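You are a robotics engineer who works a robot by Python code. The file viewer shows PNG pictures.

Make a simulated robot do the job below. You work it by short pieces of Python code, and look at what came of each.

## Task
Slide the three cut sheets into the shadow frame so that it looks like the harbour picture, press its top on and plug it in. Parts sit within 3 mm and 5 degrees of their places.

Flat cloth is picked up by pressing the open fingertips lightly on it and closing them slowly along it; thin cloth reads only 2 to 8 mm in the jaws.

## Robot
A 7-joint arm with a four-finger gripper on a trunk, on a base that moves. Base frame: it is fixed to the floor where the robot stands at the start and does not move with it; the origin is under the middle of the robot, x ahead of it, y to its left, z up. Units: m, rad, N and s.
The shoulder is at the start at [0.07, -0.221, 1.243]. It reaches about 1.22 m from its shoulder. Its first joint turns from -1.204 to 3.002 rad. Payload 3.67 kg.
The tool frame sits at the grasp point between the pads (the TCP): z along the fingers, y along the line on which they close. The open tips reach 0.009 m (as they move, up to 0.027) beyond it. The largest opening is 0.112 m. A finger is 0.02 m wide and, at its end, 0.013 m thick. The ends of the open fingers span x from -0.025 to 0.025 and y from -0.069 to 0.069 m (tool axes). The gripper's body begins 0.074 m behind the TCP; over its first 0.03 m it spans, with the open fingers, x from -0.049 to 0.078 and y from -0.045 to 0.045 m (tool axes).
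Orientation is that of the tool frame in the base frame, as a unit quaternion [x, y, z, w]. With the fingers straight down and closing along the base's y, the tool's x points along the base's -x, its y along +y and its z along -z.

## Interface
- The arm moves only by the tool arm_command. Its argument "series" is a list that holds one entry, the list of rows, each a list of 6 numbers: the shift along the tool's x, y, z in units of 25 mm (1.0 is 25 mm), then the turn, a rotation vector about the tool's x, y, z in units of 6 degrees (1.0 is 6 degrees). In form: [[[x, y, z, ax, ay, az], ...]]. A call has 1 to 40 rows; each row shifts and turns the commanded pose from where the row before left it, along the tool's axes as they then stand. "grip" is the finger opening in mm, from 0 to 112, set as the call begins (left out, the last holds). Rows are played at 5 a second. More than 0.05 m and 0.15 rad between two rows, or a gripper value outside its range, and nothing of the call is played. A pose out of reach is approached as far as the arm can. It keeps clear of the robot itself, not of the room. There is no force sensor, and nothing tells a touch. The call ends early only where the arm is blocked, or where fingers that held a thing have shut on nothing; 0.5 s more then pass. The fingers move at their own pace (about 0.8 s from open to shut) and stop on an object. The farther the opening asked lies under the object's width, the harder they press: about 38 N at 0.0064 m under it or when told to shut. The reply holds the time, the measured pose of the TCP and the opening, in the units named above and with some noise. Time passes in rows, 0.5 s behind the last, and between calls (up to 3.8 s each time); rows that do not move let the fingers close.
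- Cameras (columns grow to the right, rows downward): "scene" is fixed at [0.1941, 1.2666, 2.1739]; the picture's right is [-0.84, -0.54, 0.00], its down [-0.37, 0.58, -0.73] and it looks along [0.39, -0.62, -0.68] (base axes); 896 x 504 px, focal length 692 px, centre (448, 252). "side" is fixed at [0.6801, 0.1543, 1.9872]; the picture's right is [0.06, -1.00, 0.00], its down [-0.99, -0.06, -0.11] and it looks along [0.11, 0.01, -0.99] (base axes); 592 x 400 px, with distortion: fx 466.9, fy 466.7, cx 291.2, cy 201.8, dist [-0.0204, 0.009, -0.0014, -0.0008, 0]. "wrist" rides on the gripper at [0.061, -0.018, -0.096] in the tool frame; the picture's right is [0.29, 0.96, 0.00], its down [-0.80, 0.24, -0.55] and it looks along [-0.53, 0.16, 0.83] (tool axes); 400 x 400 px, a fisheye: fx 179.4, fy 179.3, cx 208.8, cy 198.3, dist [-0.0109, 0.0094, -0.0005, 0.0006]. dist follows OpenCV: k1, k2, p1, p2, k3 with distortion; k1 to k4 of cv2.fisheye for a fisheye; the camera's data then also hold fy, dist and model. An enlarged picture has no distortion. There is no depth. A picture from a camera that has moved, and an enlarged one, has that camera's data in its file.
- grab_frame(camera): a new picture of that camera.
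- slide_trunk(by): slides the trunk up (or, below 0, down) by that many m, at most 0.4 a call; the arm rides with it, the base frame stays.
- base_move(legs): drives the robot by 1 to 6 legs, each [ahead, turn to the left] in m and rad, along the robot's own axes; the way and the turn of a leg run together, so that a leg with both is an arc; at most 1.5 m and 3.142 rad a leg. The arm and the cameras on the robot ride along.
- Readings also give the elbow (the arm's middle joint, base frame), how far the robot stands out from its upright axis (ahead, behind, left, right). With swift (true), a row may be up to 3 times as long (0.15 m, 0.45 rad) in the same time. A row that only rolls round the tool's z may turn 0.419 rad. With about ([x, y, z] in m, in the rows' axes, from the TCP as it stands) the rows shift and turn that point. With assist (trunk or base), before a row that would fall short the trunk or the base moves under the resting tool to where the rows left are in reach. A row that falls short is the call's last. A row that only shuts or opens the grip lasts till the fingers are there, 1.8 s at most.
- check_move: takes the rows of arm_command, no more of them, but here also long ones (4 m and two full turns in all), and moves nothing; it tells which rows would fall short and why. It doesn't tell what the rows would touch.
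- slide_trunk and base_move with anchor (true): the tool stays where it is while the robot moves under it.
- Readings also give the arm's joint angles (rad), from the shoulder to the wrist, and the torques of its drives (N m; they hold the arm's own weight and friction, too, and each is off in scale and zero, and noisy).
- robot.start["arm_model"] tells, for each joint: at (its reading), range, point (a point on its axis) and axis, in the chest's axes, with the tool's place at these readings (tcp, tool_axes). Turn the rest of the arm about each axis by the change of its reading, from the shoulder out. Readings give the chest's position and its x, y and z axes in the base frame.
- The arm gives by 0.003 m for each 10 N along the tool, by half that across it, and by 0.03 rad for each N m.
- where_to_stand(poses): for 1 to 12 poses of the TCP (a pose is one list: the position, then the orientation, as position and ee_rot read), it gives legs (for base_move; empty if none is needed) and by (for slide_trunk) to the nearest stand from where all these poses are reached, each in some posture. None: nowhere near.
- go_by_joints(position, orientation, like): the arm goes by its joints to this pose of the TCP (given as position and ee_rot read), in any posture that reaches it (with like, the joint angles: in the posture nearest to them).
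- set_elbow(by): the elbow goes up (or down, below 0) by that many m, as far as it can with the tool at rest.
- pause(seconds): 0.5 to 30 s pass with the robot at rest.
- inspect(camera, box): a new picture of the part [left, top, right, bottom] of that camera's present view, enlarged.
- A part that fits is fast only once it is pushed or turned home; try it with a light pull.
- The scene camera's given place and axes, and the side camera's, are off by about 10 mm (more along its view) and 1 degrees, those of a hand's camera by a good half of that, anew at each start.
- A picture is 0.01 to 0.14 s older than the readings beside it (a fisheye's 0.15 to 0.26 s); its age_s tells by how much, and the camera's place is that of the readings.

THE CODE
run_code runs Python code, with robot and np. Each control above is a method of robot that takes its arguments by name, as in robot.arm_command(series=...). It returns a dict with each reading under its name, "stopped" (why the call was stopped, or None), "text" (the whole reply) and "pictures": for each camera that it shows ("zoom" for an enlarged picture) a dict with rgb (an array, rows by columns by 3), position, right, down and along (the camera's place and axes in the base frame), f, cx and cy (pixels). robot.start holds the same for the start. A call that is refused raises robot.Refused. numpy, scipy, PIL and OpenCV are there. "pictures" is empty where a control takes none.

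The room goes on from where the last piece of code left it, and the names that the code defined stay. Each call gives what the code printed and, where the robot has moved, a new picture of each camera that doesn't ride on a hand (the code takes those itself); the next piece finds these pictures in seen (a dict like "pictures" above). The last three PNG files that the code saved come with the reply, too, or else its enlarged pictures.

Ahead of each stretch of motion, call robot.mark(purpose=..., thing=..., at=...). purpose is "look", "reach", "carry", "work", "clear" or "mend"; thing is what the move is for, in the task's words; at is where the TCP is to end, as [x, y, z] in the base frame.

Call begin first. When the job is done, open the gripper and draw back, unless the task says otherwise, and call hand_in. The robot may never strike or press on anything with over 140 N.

Request:
begin()

```text
The code runs in /workdir/runs/start0.
time_s: 0.0
position: [0.5113, 0.1665, 1.1489]
ee_rot: [0.0, 1.0, -0.001, 0.0]
finger_gap: 0.112
joint angles: [2.819, -0.262, 0.684, 2.002, -0.016, -0.726, 0.737]
joint torques: [22.34, 20.83, -0.29, -13.48, 0.27, -0.17, -0.29]
elbow: [0.2532, -0.0609, 1.7072]
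trunk travel left (down, up): [-0.691, 0.149]
robot x, y, heading: [0.0009, 0.0014, -0.0]
stands out: [0.582, 0.28, 0.3, 0.304]
chest position: [0.0001, -0.0004, 1.2434]
chest axes: [[1.0, 0.0, -0.0001], [0.0, 1.0, 0.0001], [0.0001, -0.0001, 1.0]]
at 0 s; pictures: scene, side
```

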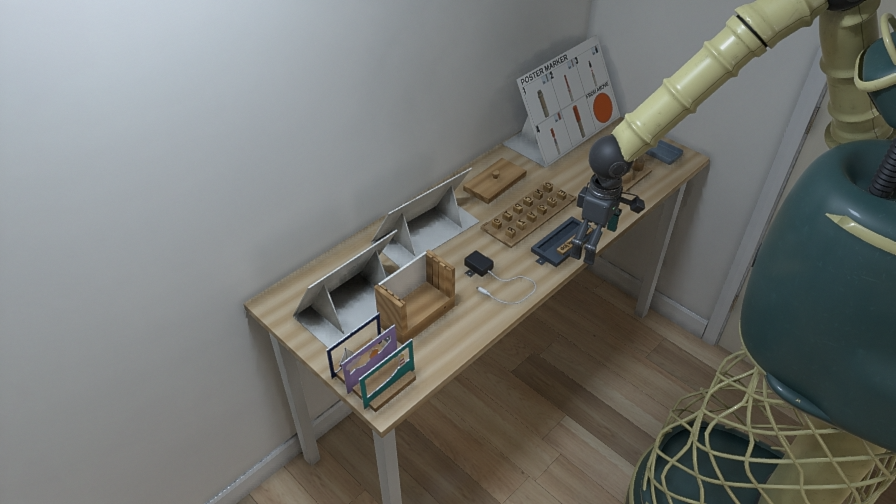

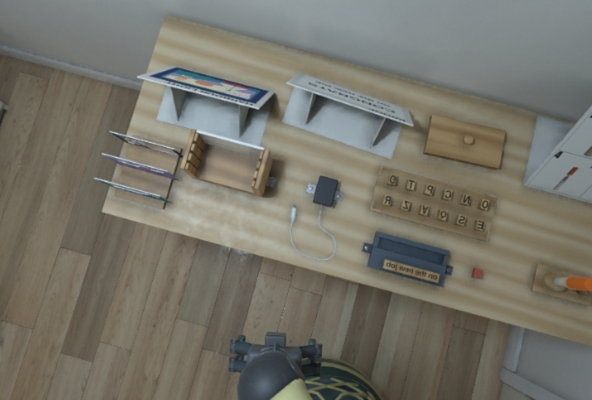

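```python
from PIL import Image
import cv2
print(robot.start.keys())
print(robot.start['arm_model'])
for k,v in robot.start['pictures'].items():
    print(k,{a:(b if a!='rgb' else b.shape) for a,b in v.items()})
def save(p,name,s=1):
    im=Image.fromarray(np.asarray(p['rgb'] if isinstance(p,dict) else p).astype(np.uint8))
    if s!=1: im=im.resize((int(im.width*s),int(im.height*s)),Image.BICUBIC)
    im.save(name)
Z={}
def zoom(cam,box,name):
    r=robot.inspect(camera=cam,box=box)
    p=r['pictures']['zoom']; Z[name]=p; save(p,name+'.png')
    print(name,{a:(b if a!='rgb' else b.shape) for a,b in p.items()})
    return p
zoom('side',[80,50,300,220],'a')
zoom('scene',[290,220,480,420],'b')
zoom('side',[130,55,285,125],'c')
```

```text
dict_keys(['stopped', 'text', 'time_s', 'position', 'ee_rot', 'finger_gap', 'joint angles', 'joint torques', 'elbow', 'trunk travel left (down, up)', 'robot x, y, heading', 'stands out', 'chest position', 'chest axes', 'pictures', 'arm_model'])
{'at': [2.81783, -0.2618, 0.68365, 2.00259, -0.01588, -0.72588, 0.73635], 'range': [[-1.15192, 2.96706], [-0.40143, 2.56563], [-2.56563, 2.56563], [0.03491, 2.51327], [-2.86234, 2.86234], [-2.00713, 2.00713], [-3.00197, 3.00197]], 'point': [[0.0698, -0.1361, 0.0001], [0.0698, -0.2214, 0.0001], [0.1178, -0.181, 0.143], [0.2545, -0.0645, 0.4616], [0.3507, 0.0219, 0.371], [0.5113, 0.1674, 0.1269], [0.5113, 0.1674, 0.0719]], 'axis': [[0.0, -1.0, 0.0001], [0.9481, 0.0, -0.318], [0.3071, 0.2589, 0.9158], [-0.6626, 0.7489, 0.0105], [0.4918, 0.4457, -0.748], [0.6715, -0.741, 0.0001], [0.0, -0.0001, -1.0]], 'slides': [False, False, False, False, False, False, False], 'tcp': [0.5113, 0.1674, -0.0946], 'tool_axes': [[-1.0, 0.0, 0.0], [0.0, 1.0, -0.0001], [0.0, -0.0001, -1.0]]}
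scene {'position': array([0.1941, 1.2666, 2.1739]), 'right': array([-0.843 , -0.5379,  0.    ]), 'down': array([-0.3673,  0.5755, -0.7307]), 'along': array([ 0.3931, -0.6159, -0.6827]), 'f': 692.4, 'cx': 448.0, 'cy': 252.0, 'age_s': 0.043, 'rgb': (504, 896, 3)}
wrist {'position': array([0.451 , 0.1465, 1.2453]), 'right': array([-2.873e-01,  9.578e-01, -7.000e-04]), 'down': array([0.7971, 0.2395, 0.5543]), 'along': array([ 0.5311,  0.1587, -0.8323]), 'f': 179.4, 'cx': 208.8, 'cy': 198.3, 'fy': 179.3, 'dist': array([-0.0109,  0.0094, -0.0005,  0.0006]), 'model': 'fisheye', 'age_s': 0.168, 'rgb': (400, 400, 3)}
side {'position': array([0.6801, 0.1543, 1.9872]), 'right': array([ 0.0555, -0.9985,  0.    ]), 'down': array([-0.9922, -0.0551, -0.1121]), 'along': array([ 0.1119,  0.0062, -0.9937]), 'f': 466.9, 'cx': 291.2, 'cy': 201.8, 'fy': 466.7, 'dist': array([-0.0204,  0.009 , -0.0014, -0.0008,  0.    ]), 'model': 'radial', 'age_s': 0.051, 'rgb': (400, 592, 3)}
a {'position': array([0.6801, 0.1543, 1.9872]), 'right': array([ 0.0555, -0.9985,  0.    ]), 'down': array([-0.9922, -0.0551, -0.1121]), 'along': array([ 0.1119,  0.0062, -0.9937]), 'f': 1091.5, 'cx': 533.2, 'cy': 355.7, 'age_s': 0.051, 'rgb': (399, 592, 3)}
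b {'position': array([0.1941, 1.2666, 2.1739]), 'right': array([-0.843 , -0.5379,  0.    ]), 'down': array([-0.3673,  0.5755, -0.7307]), 'along': array([ 0.3931, -0.6159, -0.6827]), 'f': 1744.8, 'cx': 606.8, 'cy': 80.6, 'age_s': 0.043, 'rgb': (504, 896, 3)}
c {'position': array([0.6801, 0.1543, 1.9872]), 'right': array([ 0.0555, -0.9985,  0.    ]), 'down': array([-0.9922, -0.0551, -0.1121]), 'along': array([ 0.1119,  0.0062, -0.9937]), 'f': 1778.8, 'cx': 615.3, 'cy': 625.8, 'age_s': 0.051, 'rgb': (399, 592, 3)}
at 0 s; pictures: a.png, b.png, c.png
```

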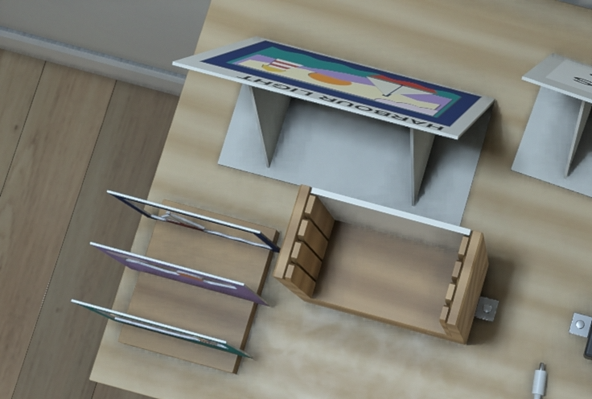

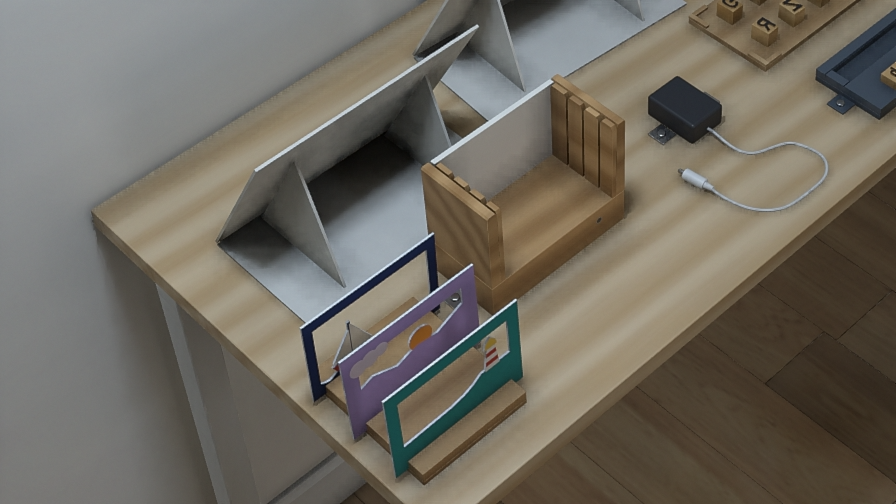

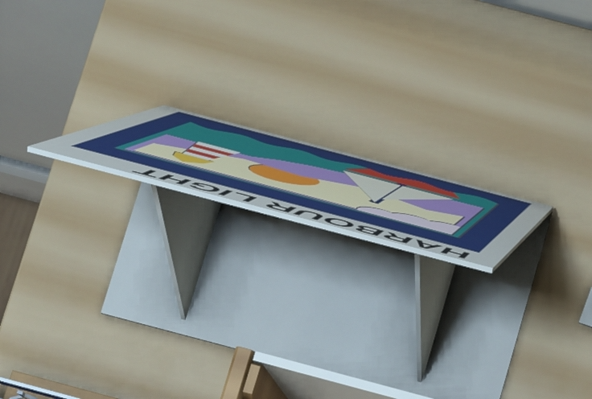

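```python
p=zoom('side',[135,58,215,112],'c1')
p=zoom('side',[195,65,280,120],'c2')
p=Z['c']
src=np.float32([[492,271],[28,148],[167,106],[554,207]])
dst=np.float32([[0,0],[900,0],[900,640],[0,640]])
H=cv2.getPerspectiveTransform(src,dst)
save(cv2.warpPerspective(p['rgb'],H,(900,640),flags=cv2.INTER_CUBIC),'rect.png')
```

```text
c1 {'position': array([0.6801, 0.1543, 1.9872]), 'right': array([ 0.0555, -0.9985,  0.    ]), 'down': array([-0.9922, -0.0551, -0.1121]), 'along': array([ 0.1119,  0.0062, -0.9937]), 'f': 3431.3, 'cx': 1151.2, 'cy': 1058.9, 'age_s': 0.051, 'rgb': (399, 592, 3)}
c2 {'position': array([0.6801, 0.1543, 1.9872]), 'right': array([ 0.0555, -0.9985,  0.    ]), 'down': array([-0.9922, -0.0551, -0.1121]), 'along': array([ 0.1119,  0.0062, -0.9937]), 'f': 3248.7, 'cx': 669.8, 'cy': 960.6, 'age_s': 0.051, 'rgb': (399, 592, 3)}
at 0 s; pictures: c1.png, c2.png, rect.png
```

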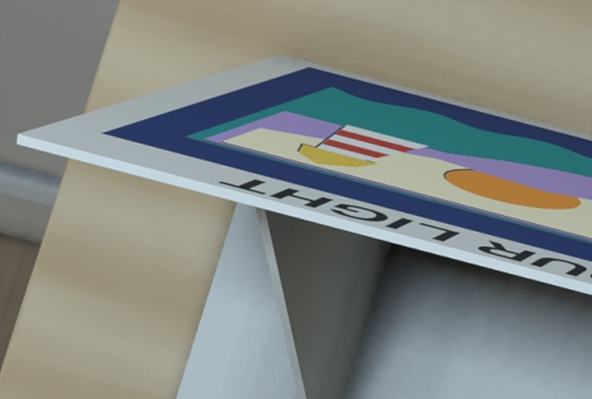

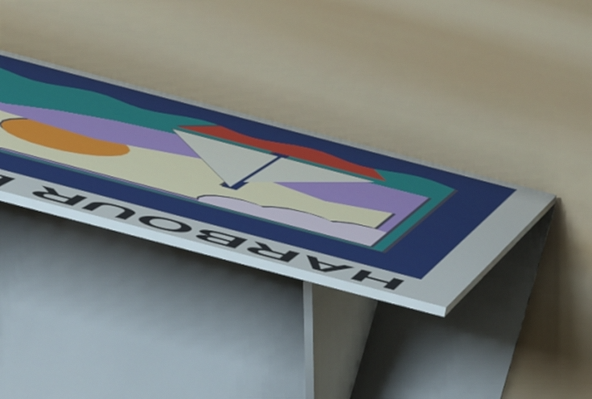

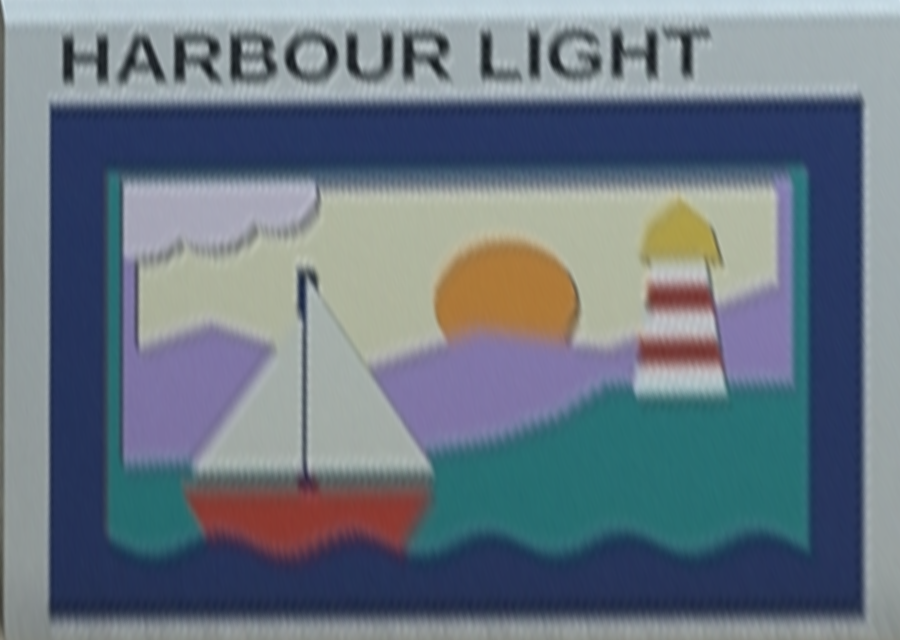

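```python
zoom('scene',[315,310,430,415],'s1')
zoom('scene',[365,245,465,345],'s2')
save(robot.start['pictures']['wrist'],'w.png',2)
```

```text
s1 {'position': array([0.1941, 1.2666, 2.1739]), 'right': array([-0.843 , -0.5379,  0.    ]), 'down': array([-0.3673,  0.5755, -0.7307]), 'along': array([ 0.3931, -0.6159, -0.6827]), 'f': 3323.3, 'cx': 810.4, 'cy': -278.4, 'age_s': 0.043, 'rgb': (504, 896, 3)}
s2 {'position': array([0.1941, 1.2666, 2.1739]), 'right': array([-0.843 , -0.5379,  0.    ]), 'down': array([-0.3673,  0.5755, -0.7307]), 'along': array([ 0.3931, -0.6159, -0.6827]), 'f': 3489.5, 'cx': 614.3, 'cy': 35.3, 'age_s': 0.043, 'rgb': (504, 896, 3)}
at 0 s; pictures: s1.png, s2.png, w.png
```

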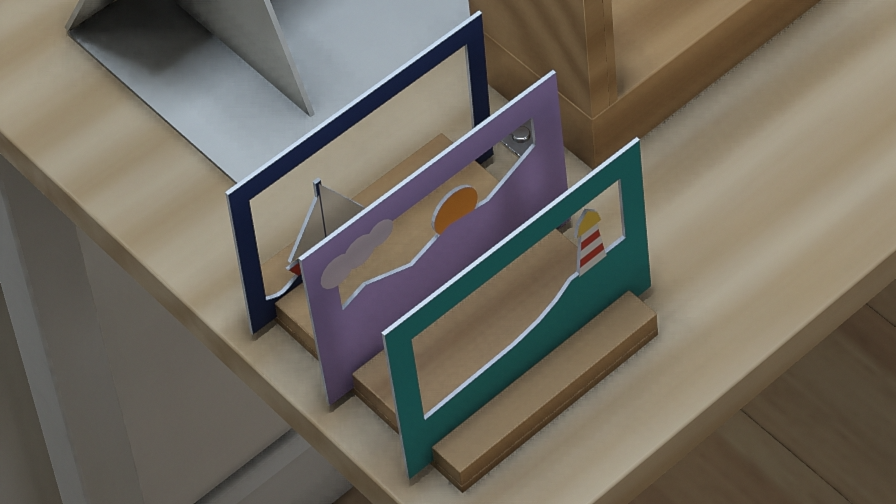

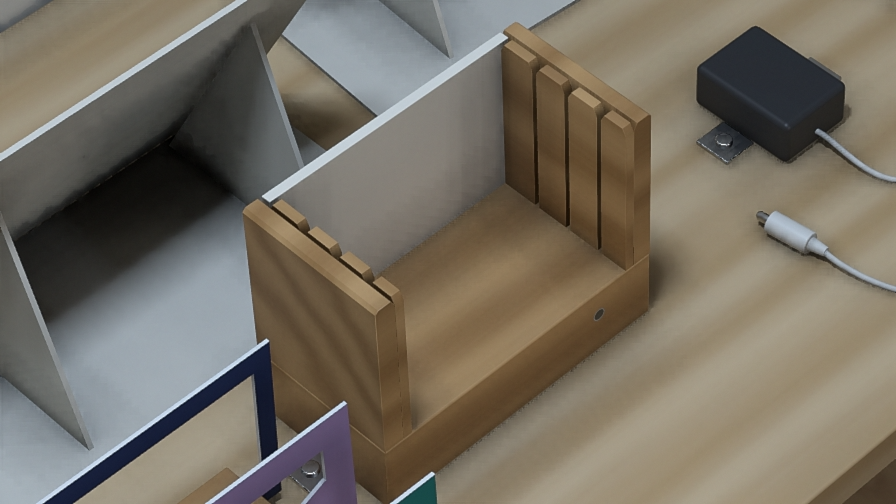

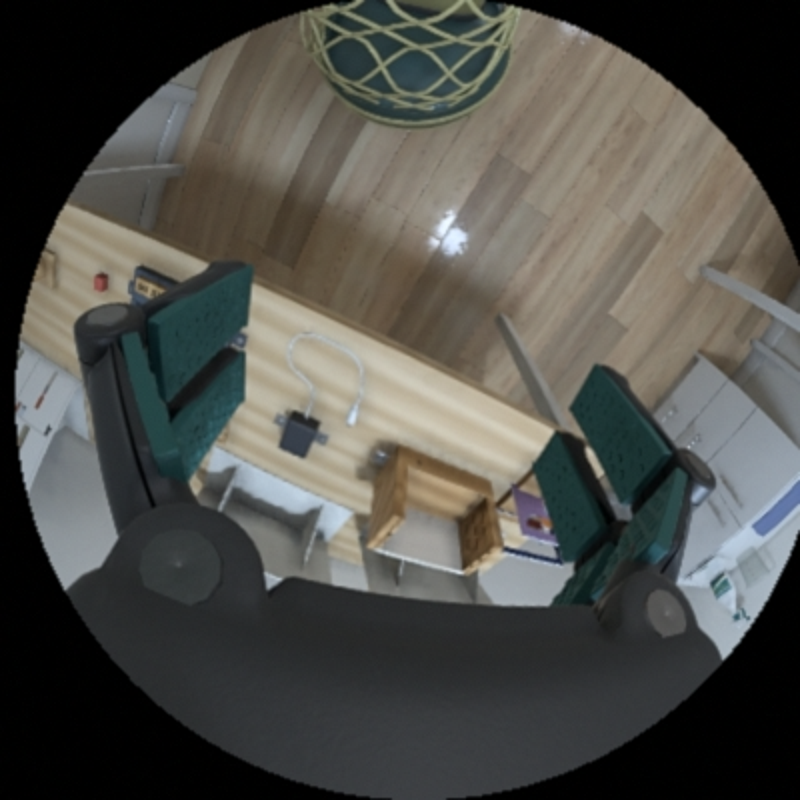

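```python
def zoom(cam,box,name,s=1,show=True):
    r=robot.inspect(camera=cam,box=[float(b) for b in box])
    p=r['pictures']['zoom']; Z[name]=p
    if show: save(p,name+'.png',s)
    print(name,p['f'],p['cx'],p['cy'],p['rgb'].shape)
    return p
zoom('side',[175,122,290,200],'fr_side',2)
zoom('side',[85,125,210,212],'rack_side',2)
zoom('side',[415,108,515,175],'top_side',2)
```

```text
fr_side 2384.8 595.8 407.8 (399, 592, 3)
rack_side 2133.1 953.7 351.5 (399, 592, 3)
top_side 2736.2 -726.8 553.8 (399, 592, 3)
at 0 s; pictures: fr_side.png, rack_side.png, top_side.png
```

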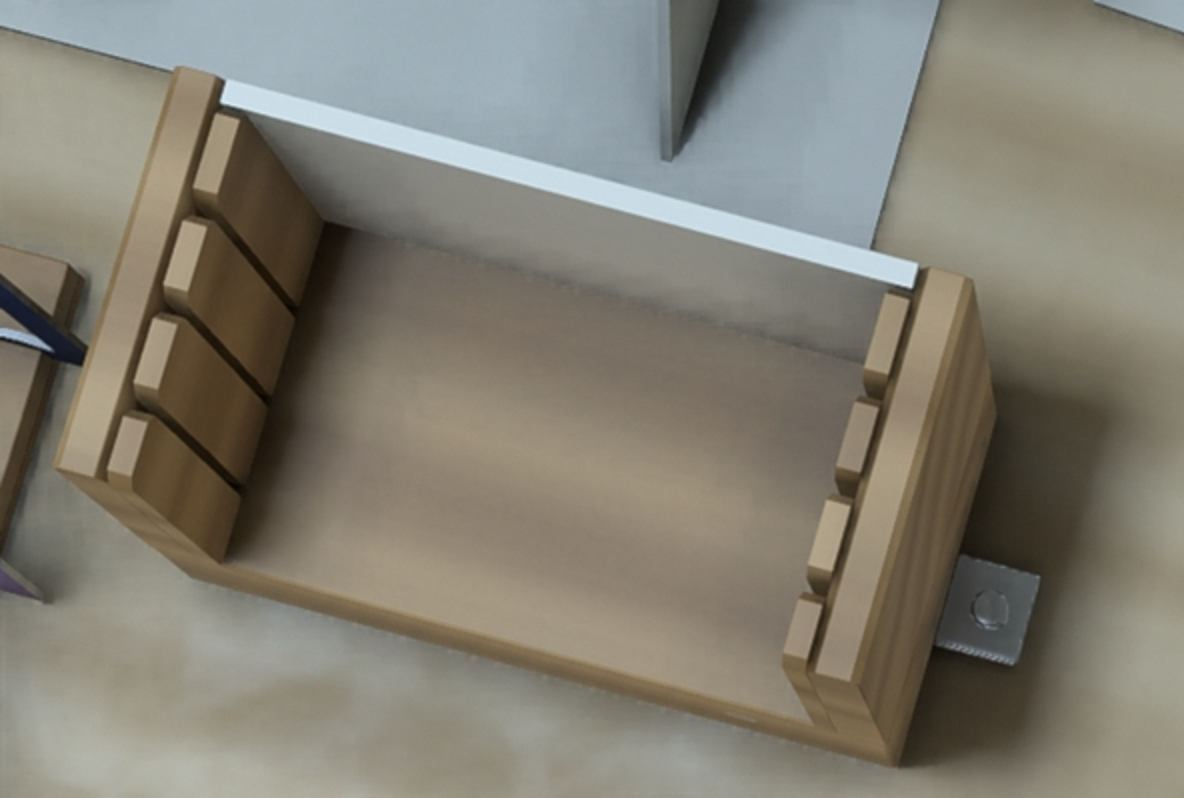

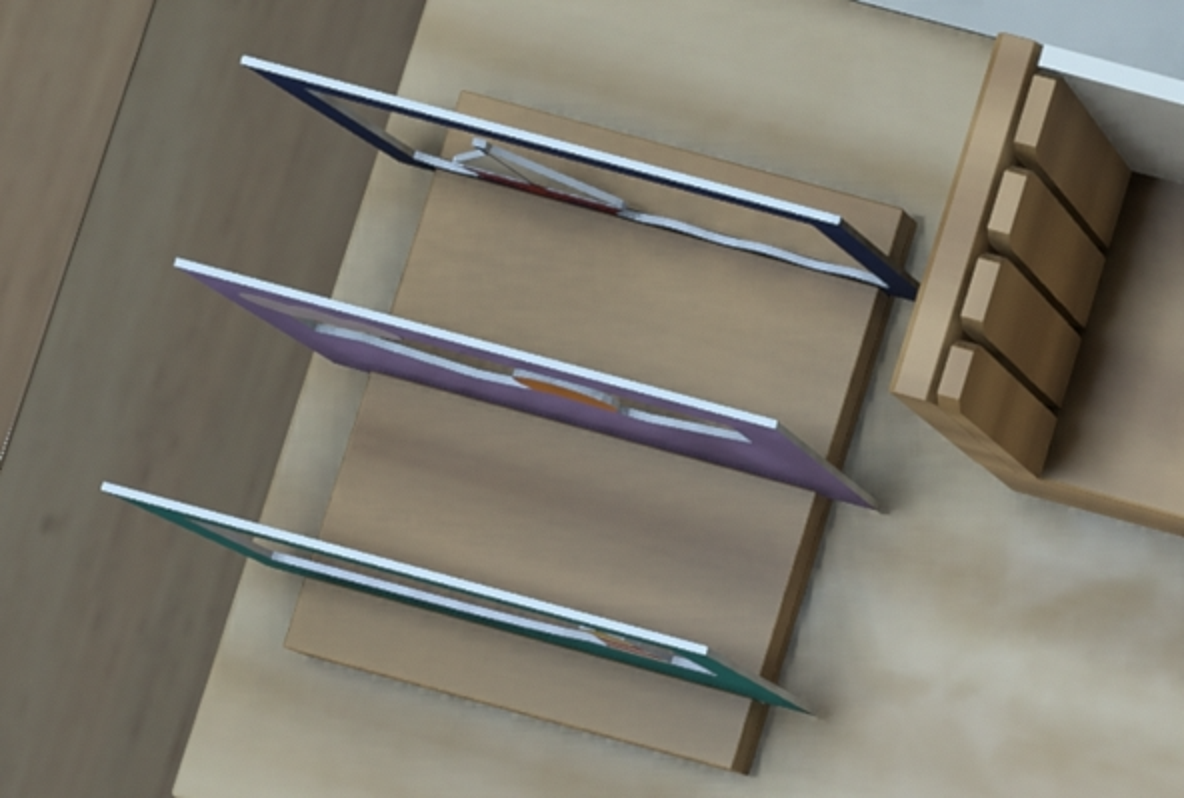

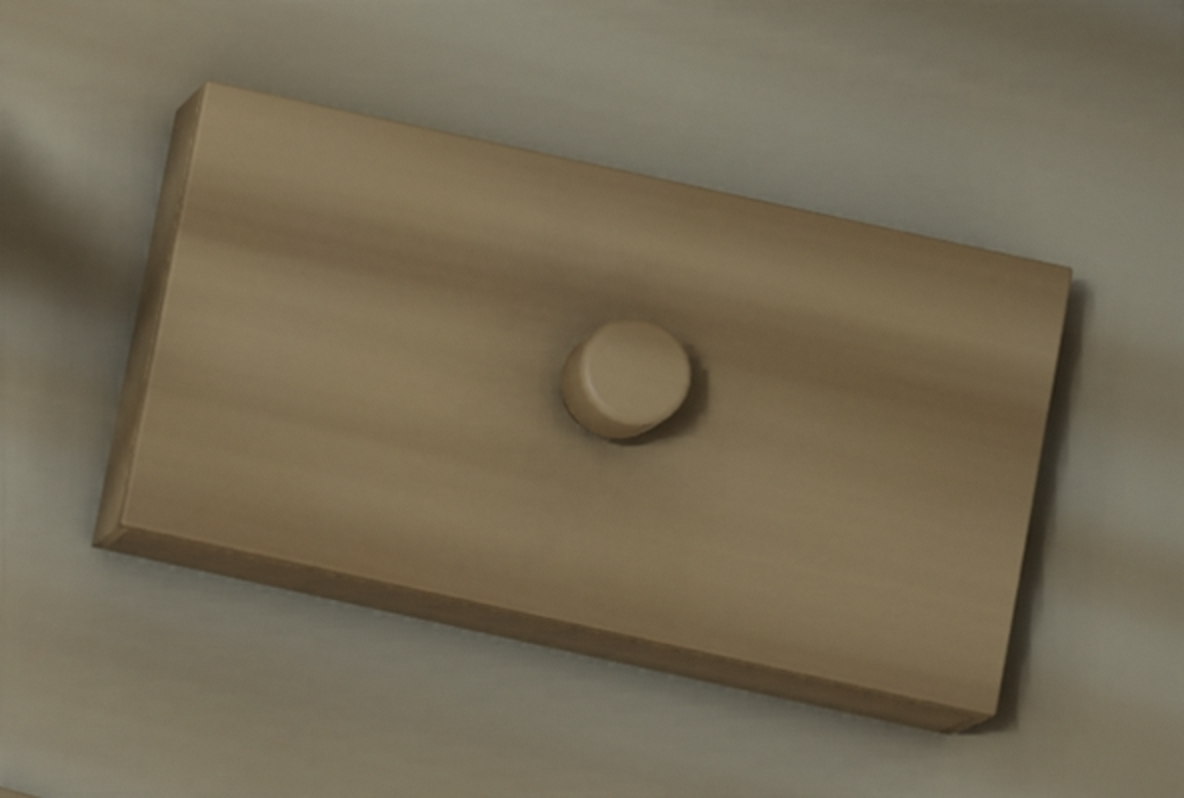

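```python
zoom('scene',[420,140,570,224],'top_scene',1.5)
zoom('scene',[430,235,580,319],'plug_scene',1.5)
zoom('side',[255,170,385,265],'plug_side',2)
```

```text
top_scene 4135.7 167.3 670.1 (504, 896, 3)
plug_scene 4135.7 107.5 102.7 (504, 896, 3)
plug_side 1956.5 174.8 133.1 (399, 592, 3)
at 0 s; pictures: top_scene.png, plug_scene.png, plug_side.png
```

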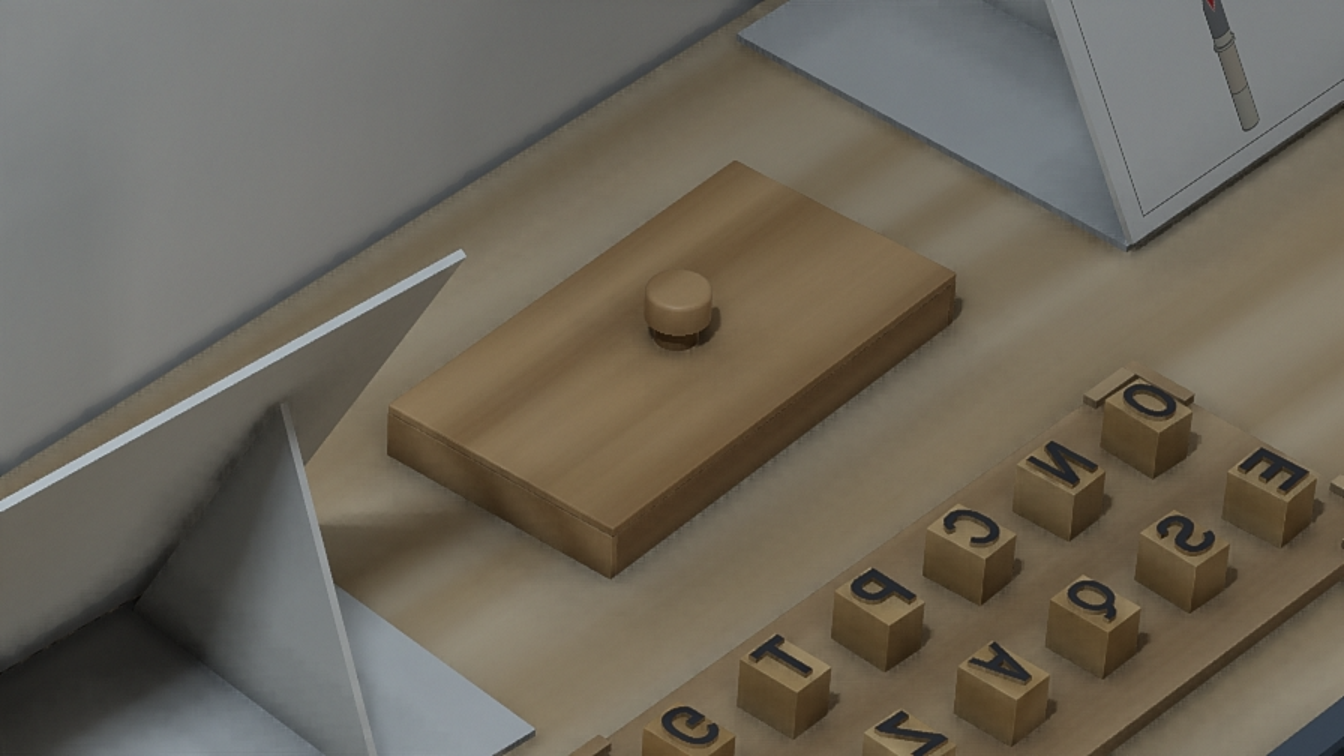

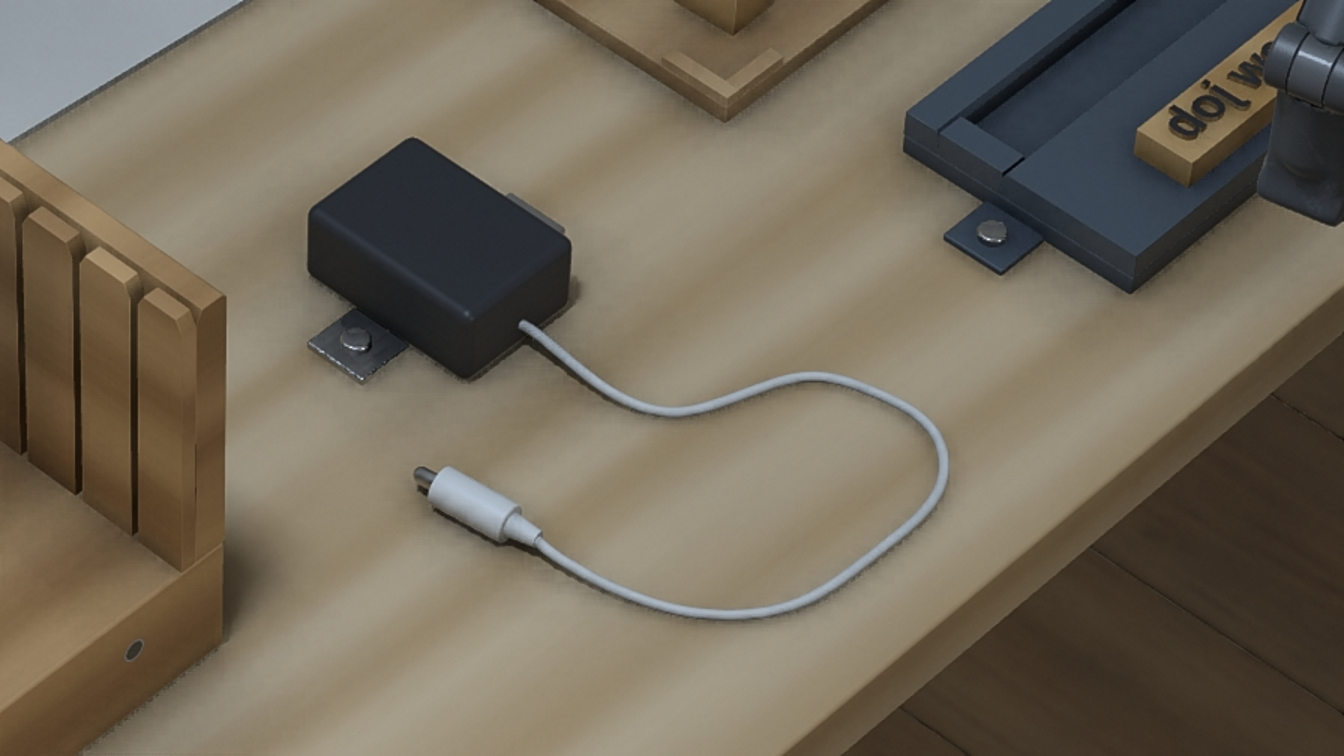

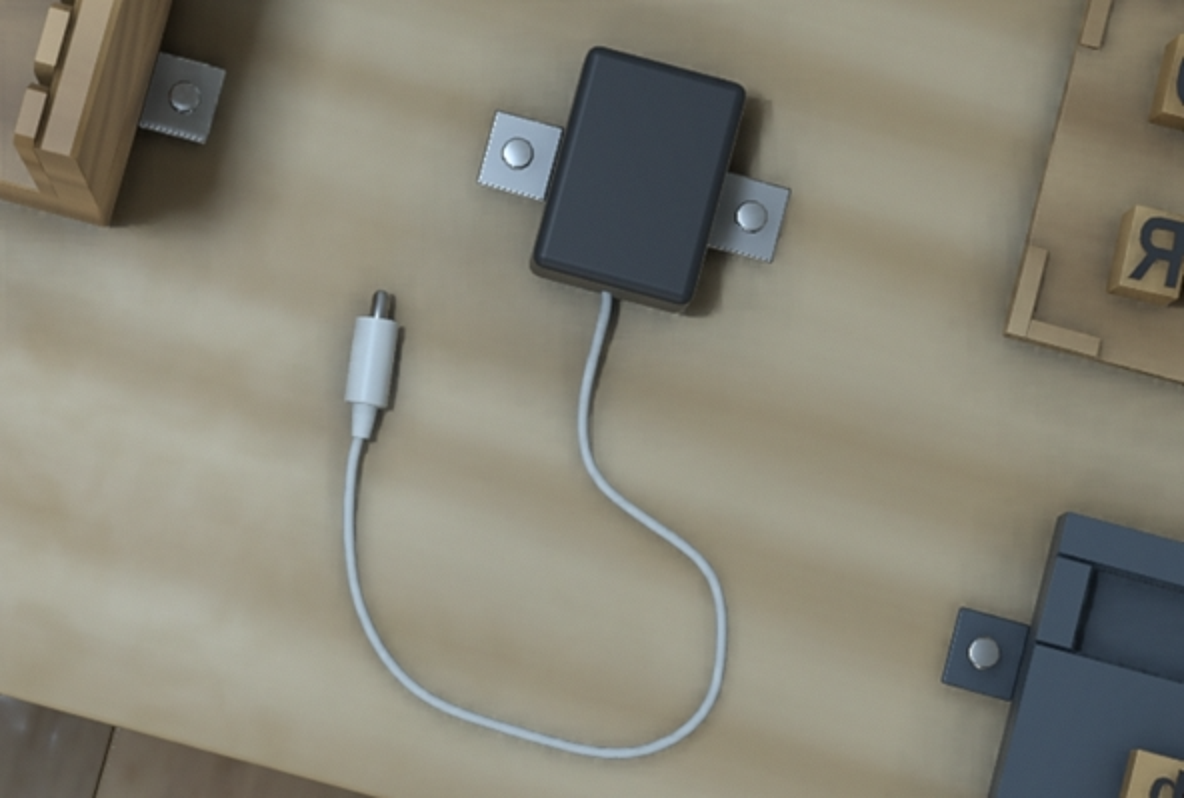

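```python
zoom('scene',[540,170,700,275],'g_scene',1.5)
zoom('side',[220,322,336,400],'g_side',2)
zoom('wrist',[125,160,285,320],'w0',3)
```

```text
g_scene 3323.3 -377.6 393.6 (504, 896, 3)
g_side 2362.2 362.7 -609.9 (399, 592, 3)
w0 343.4 211.1 86.6 (400, 400, 3)
at 0 s; pictures: g_scene.png, g_side.png, w0.png
```

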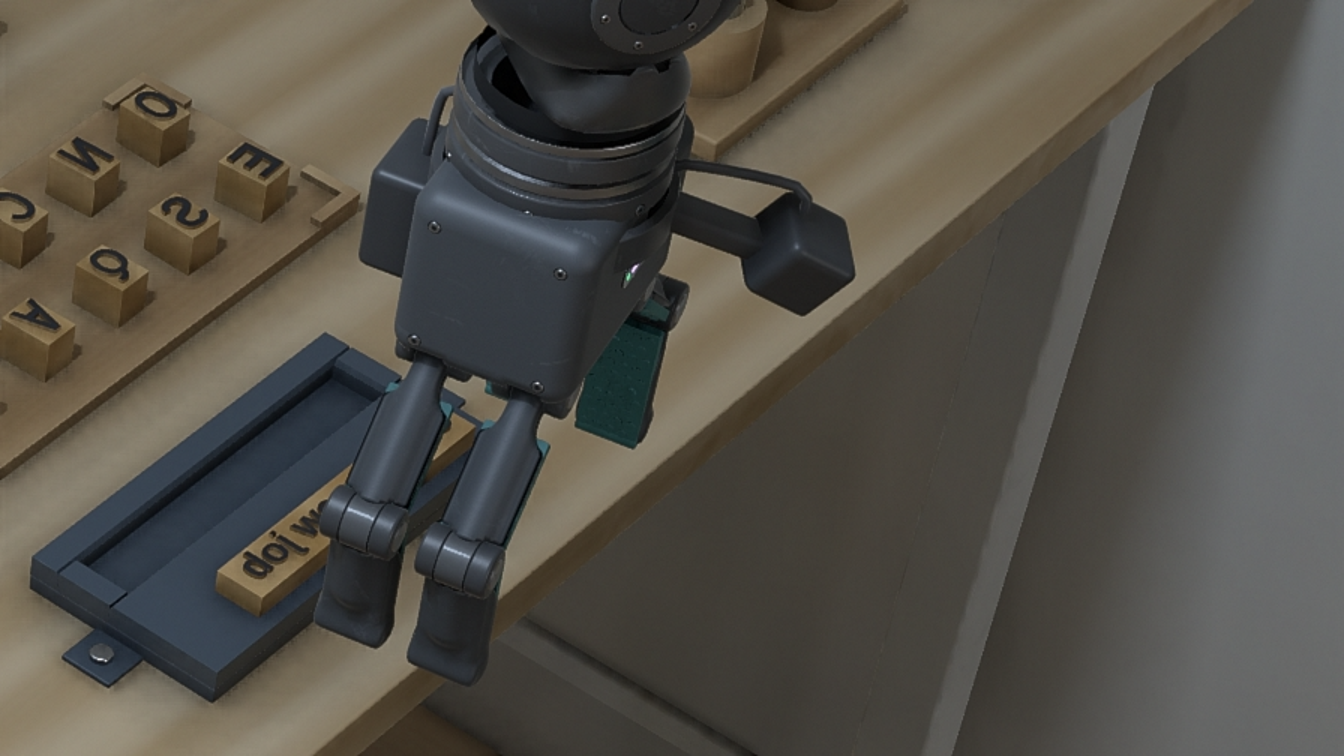

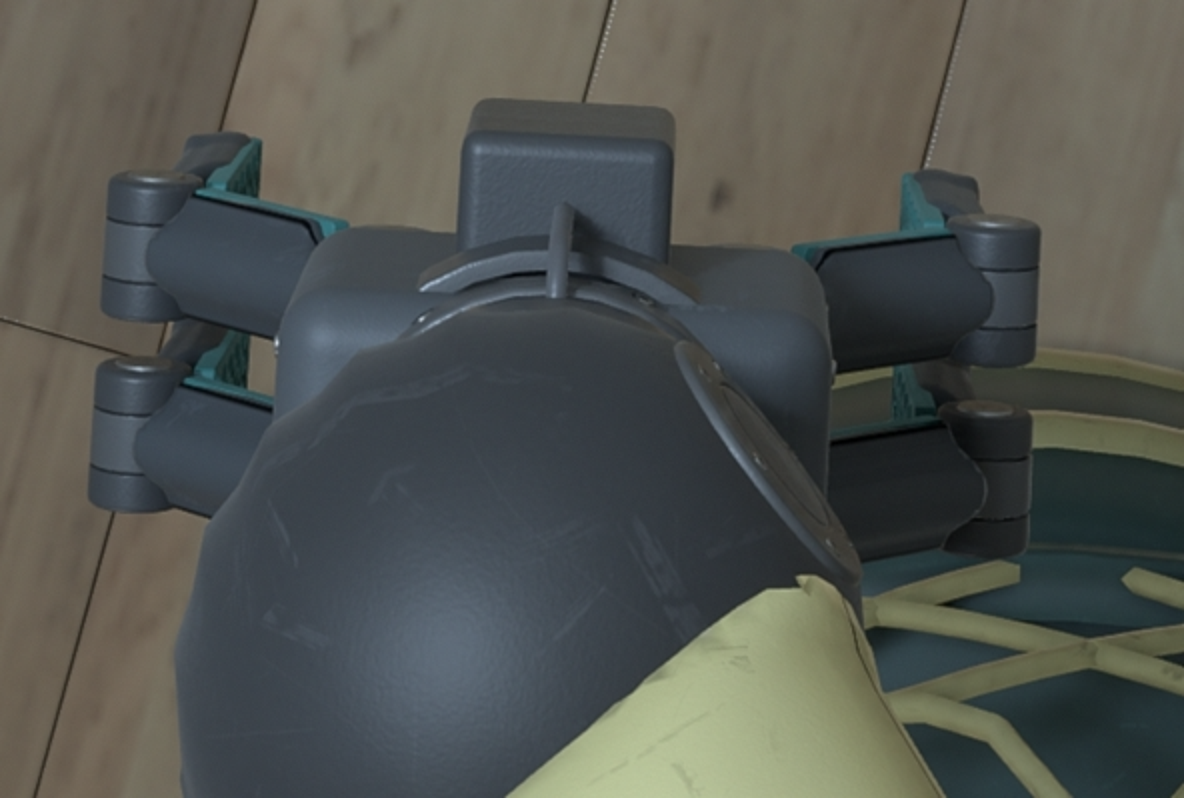

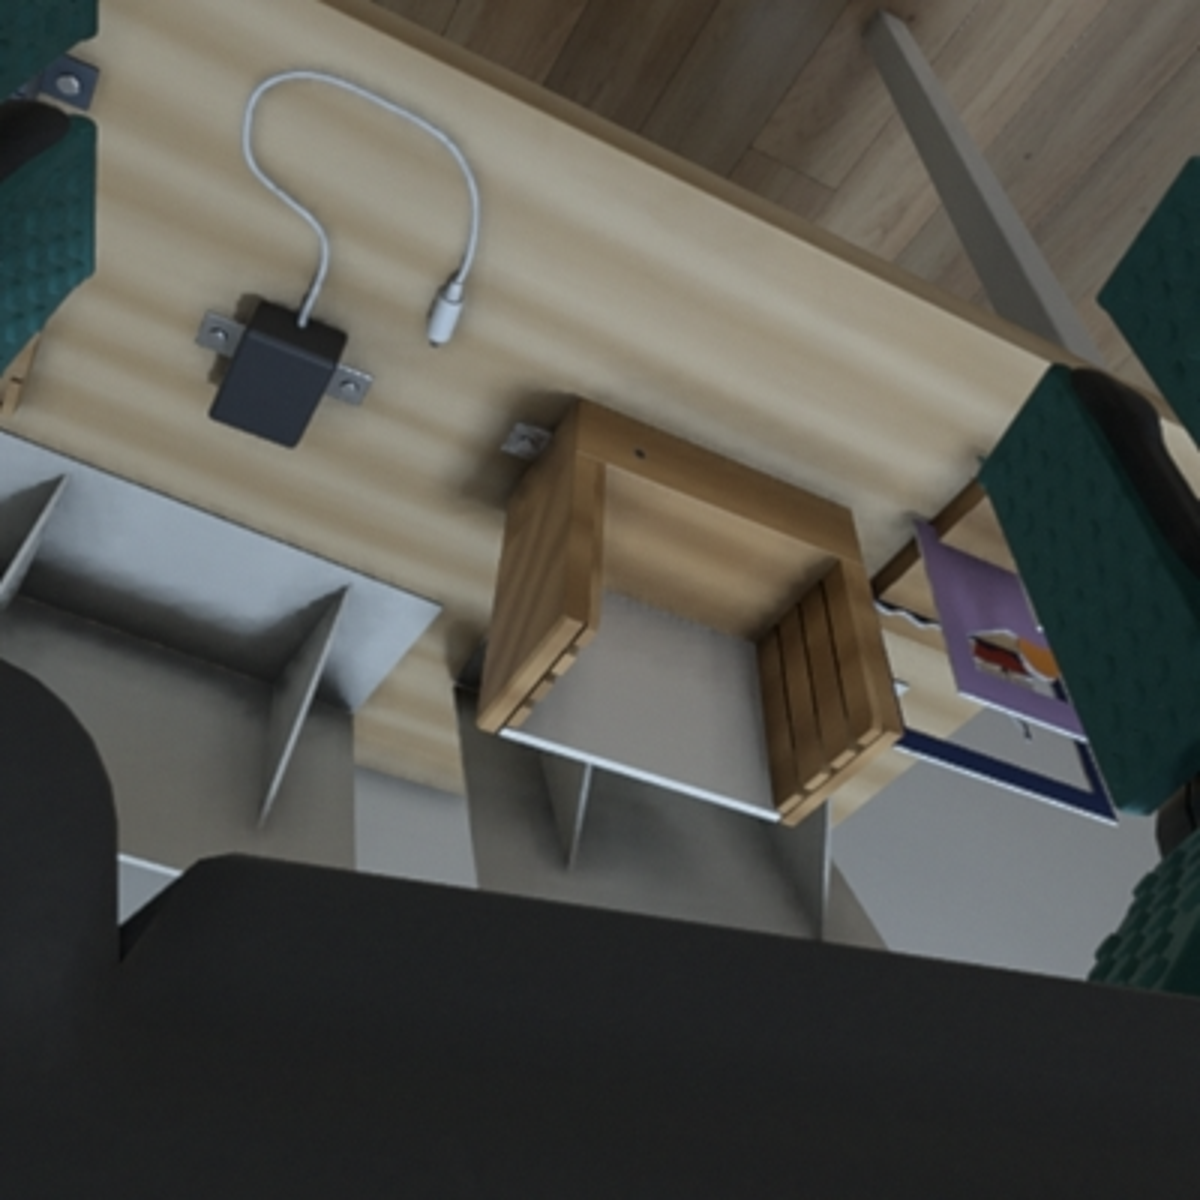

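```python
zoom('scene',[340,243,500,345],'fr_scene',1.5)
zoom('scene',[290,308,450,415],'rack_scene',1.5)
p=zoom('wrist',[170,208,262,300],'w1',3)
print({a:b for a,b in p.items() if a!='rgb'})
```

```text
fr_scene 3421.1 586.4 44.5 (504, 896, 3)
rack_scene 3261.2 815.4 -263.8 (504, 896, 3)
w1 658.1 167.6 -35.9 (400, 400, 3)
{'position': array([0.451 , 0.1465, 1.2453]), 'right': array([-2.873e-01,  9.578e-01, -7.000e-04]), 'down': array([0.7971, 0.2395, 0.5543]), 'along': array([ 0.5311,  0.1587, -0.8323]), 'f': 658.1, 'cx': 167.6, 'cy': -35.9, 'age_s': 0.168}
at 0 s; pictures: fr_scene.png, rack_scene.png, w1.png
```

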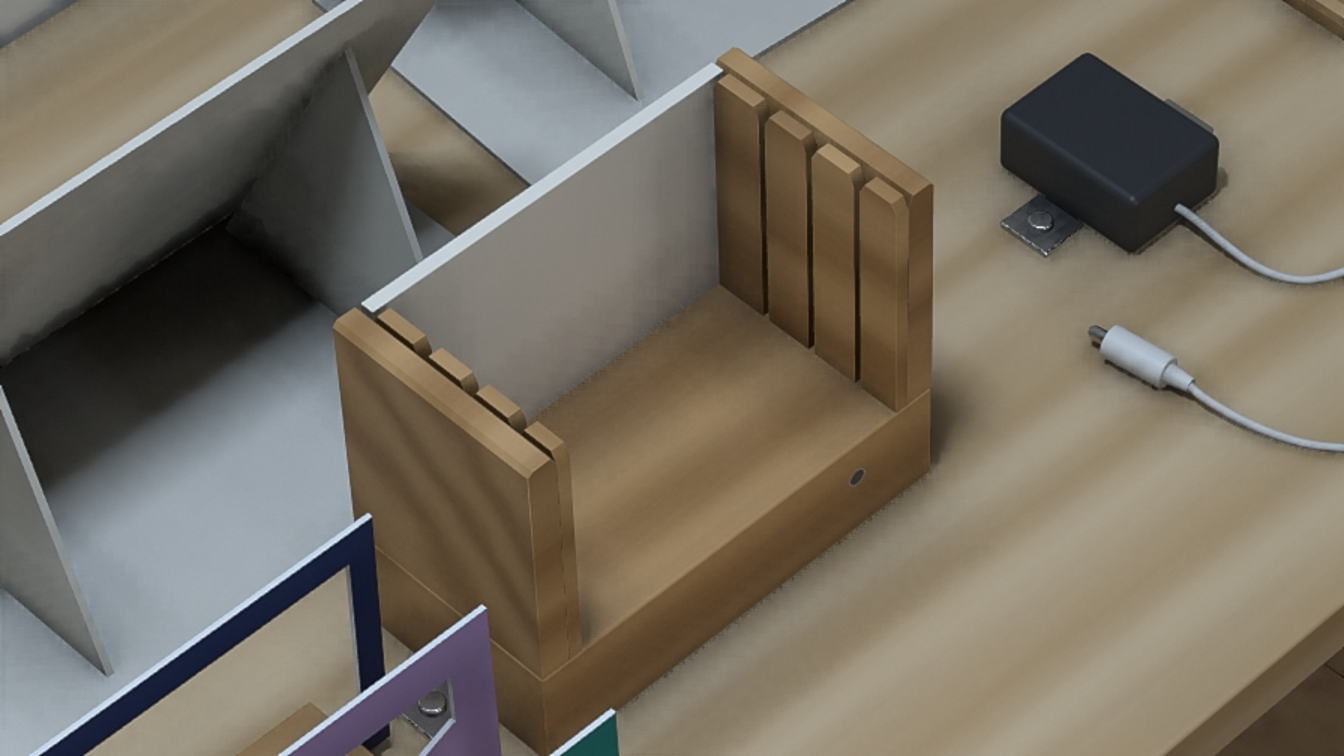

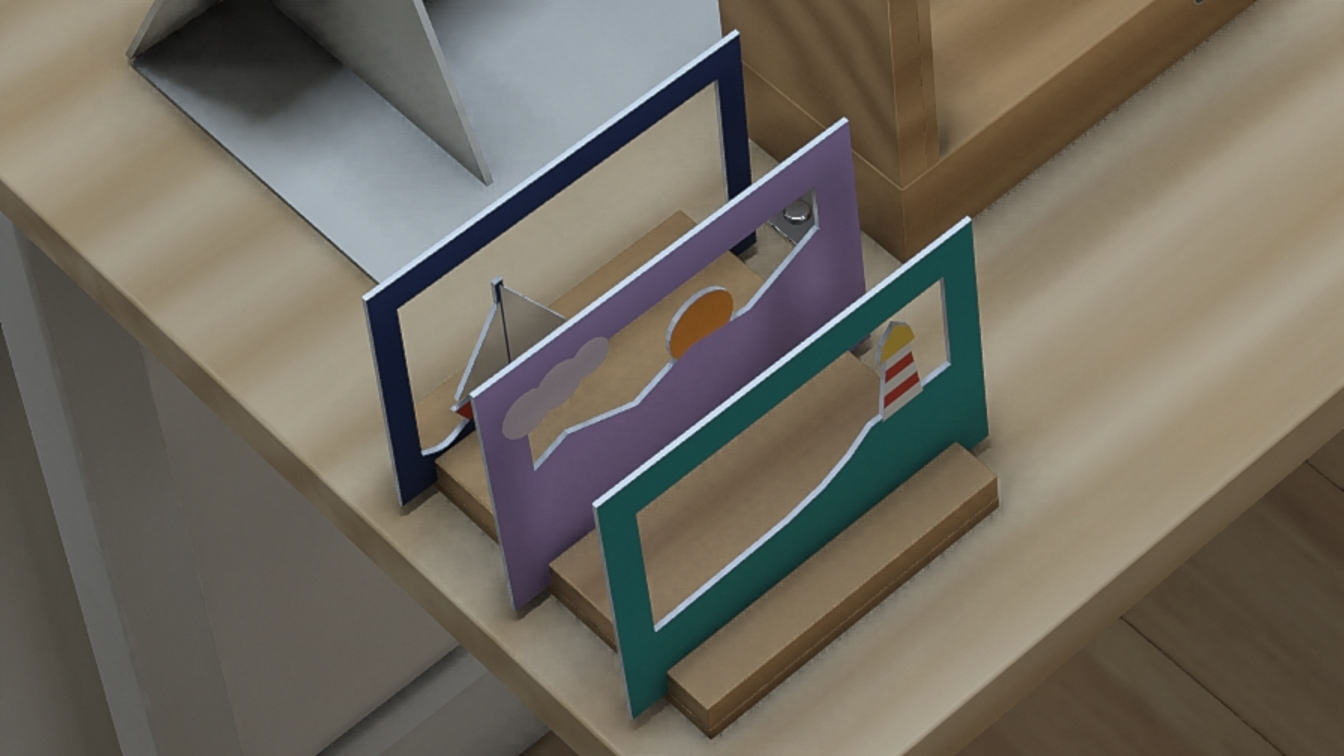

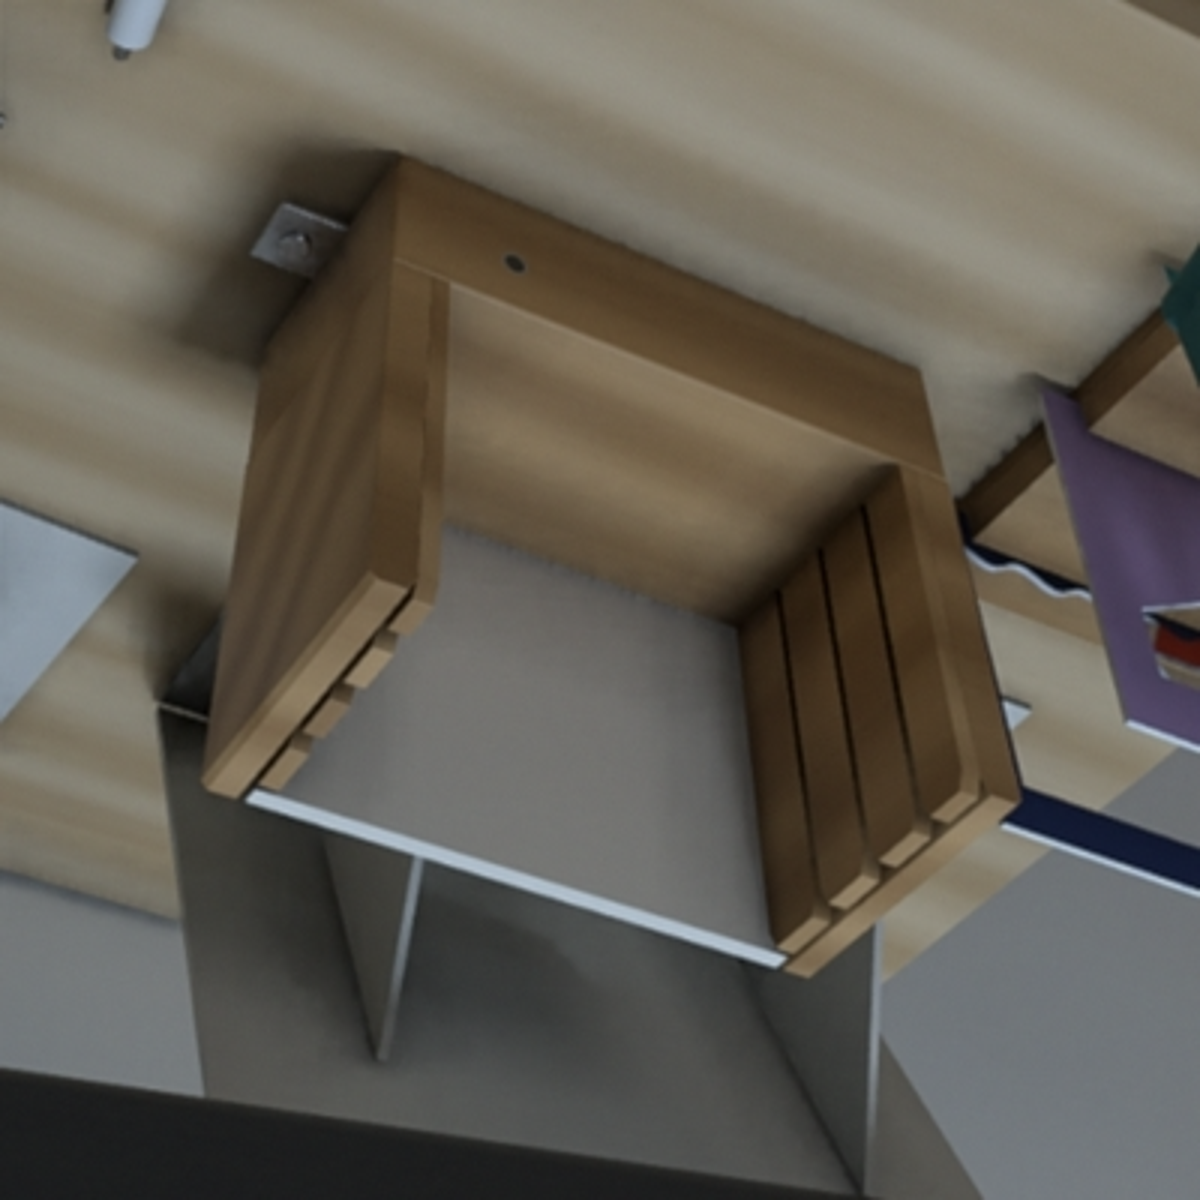

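```python
zoom('wrist',[70,120,170,220],'wl',2.5)
zoom('wrist',[245,165,345,265],'wr',2.5)
rs=[robot.grab_frame(camera='side') for i in range(3)]
print(rs[0].keys())
for r in rs: print(r['text'])
```

```text
wl 467.4 503.2 305.7 (400, 400, 3)
wr 492.1 -101.1 135.5 (400, 400, 3)
dict_keys(['stopped', 'text', 'taken', 'pictures'])
taken
taken
taken
at 0 s; pictures: wl.png, wr.png
```

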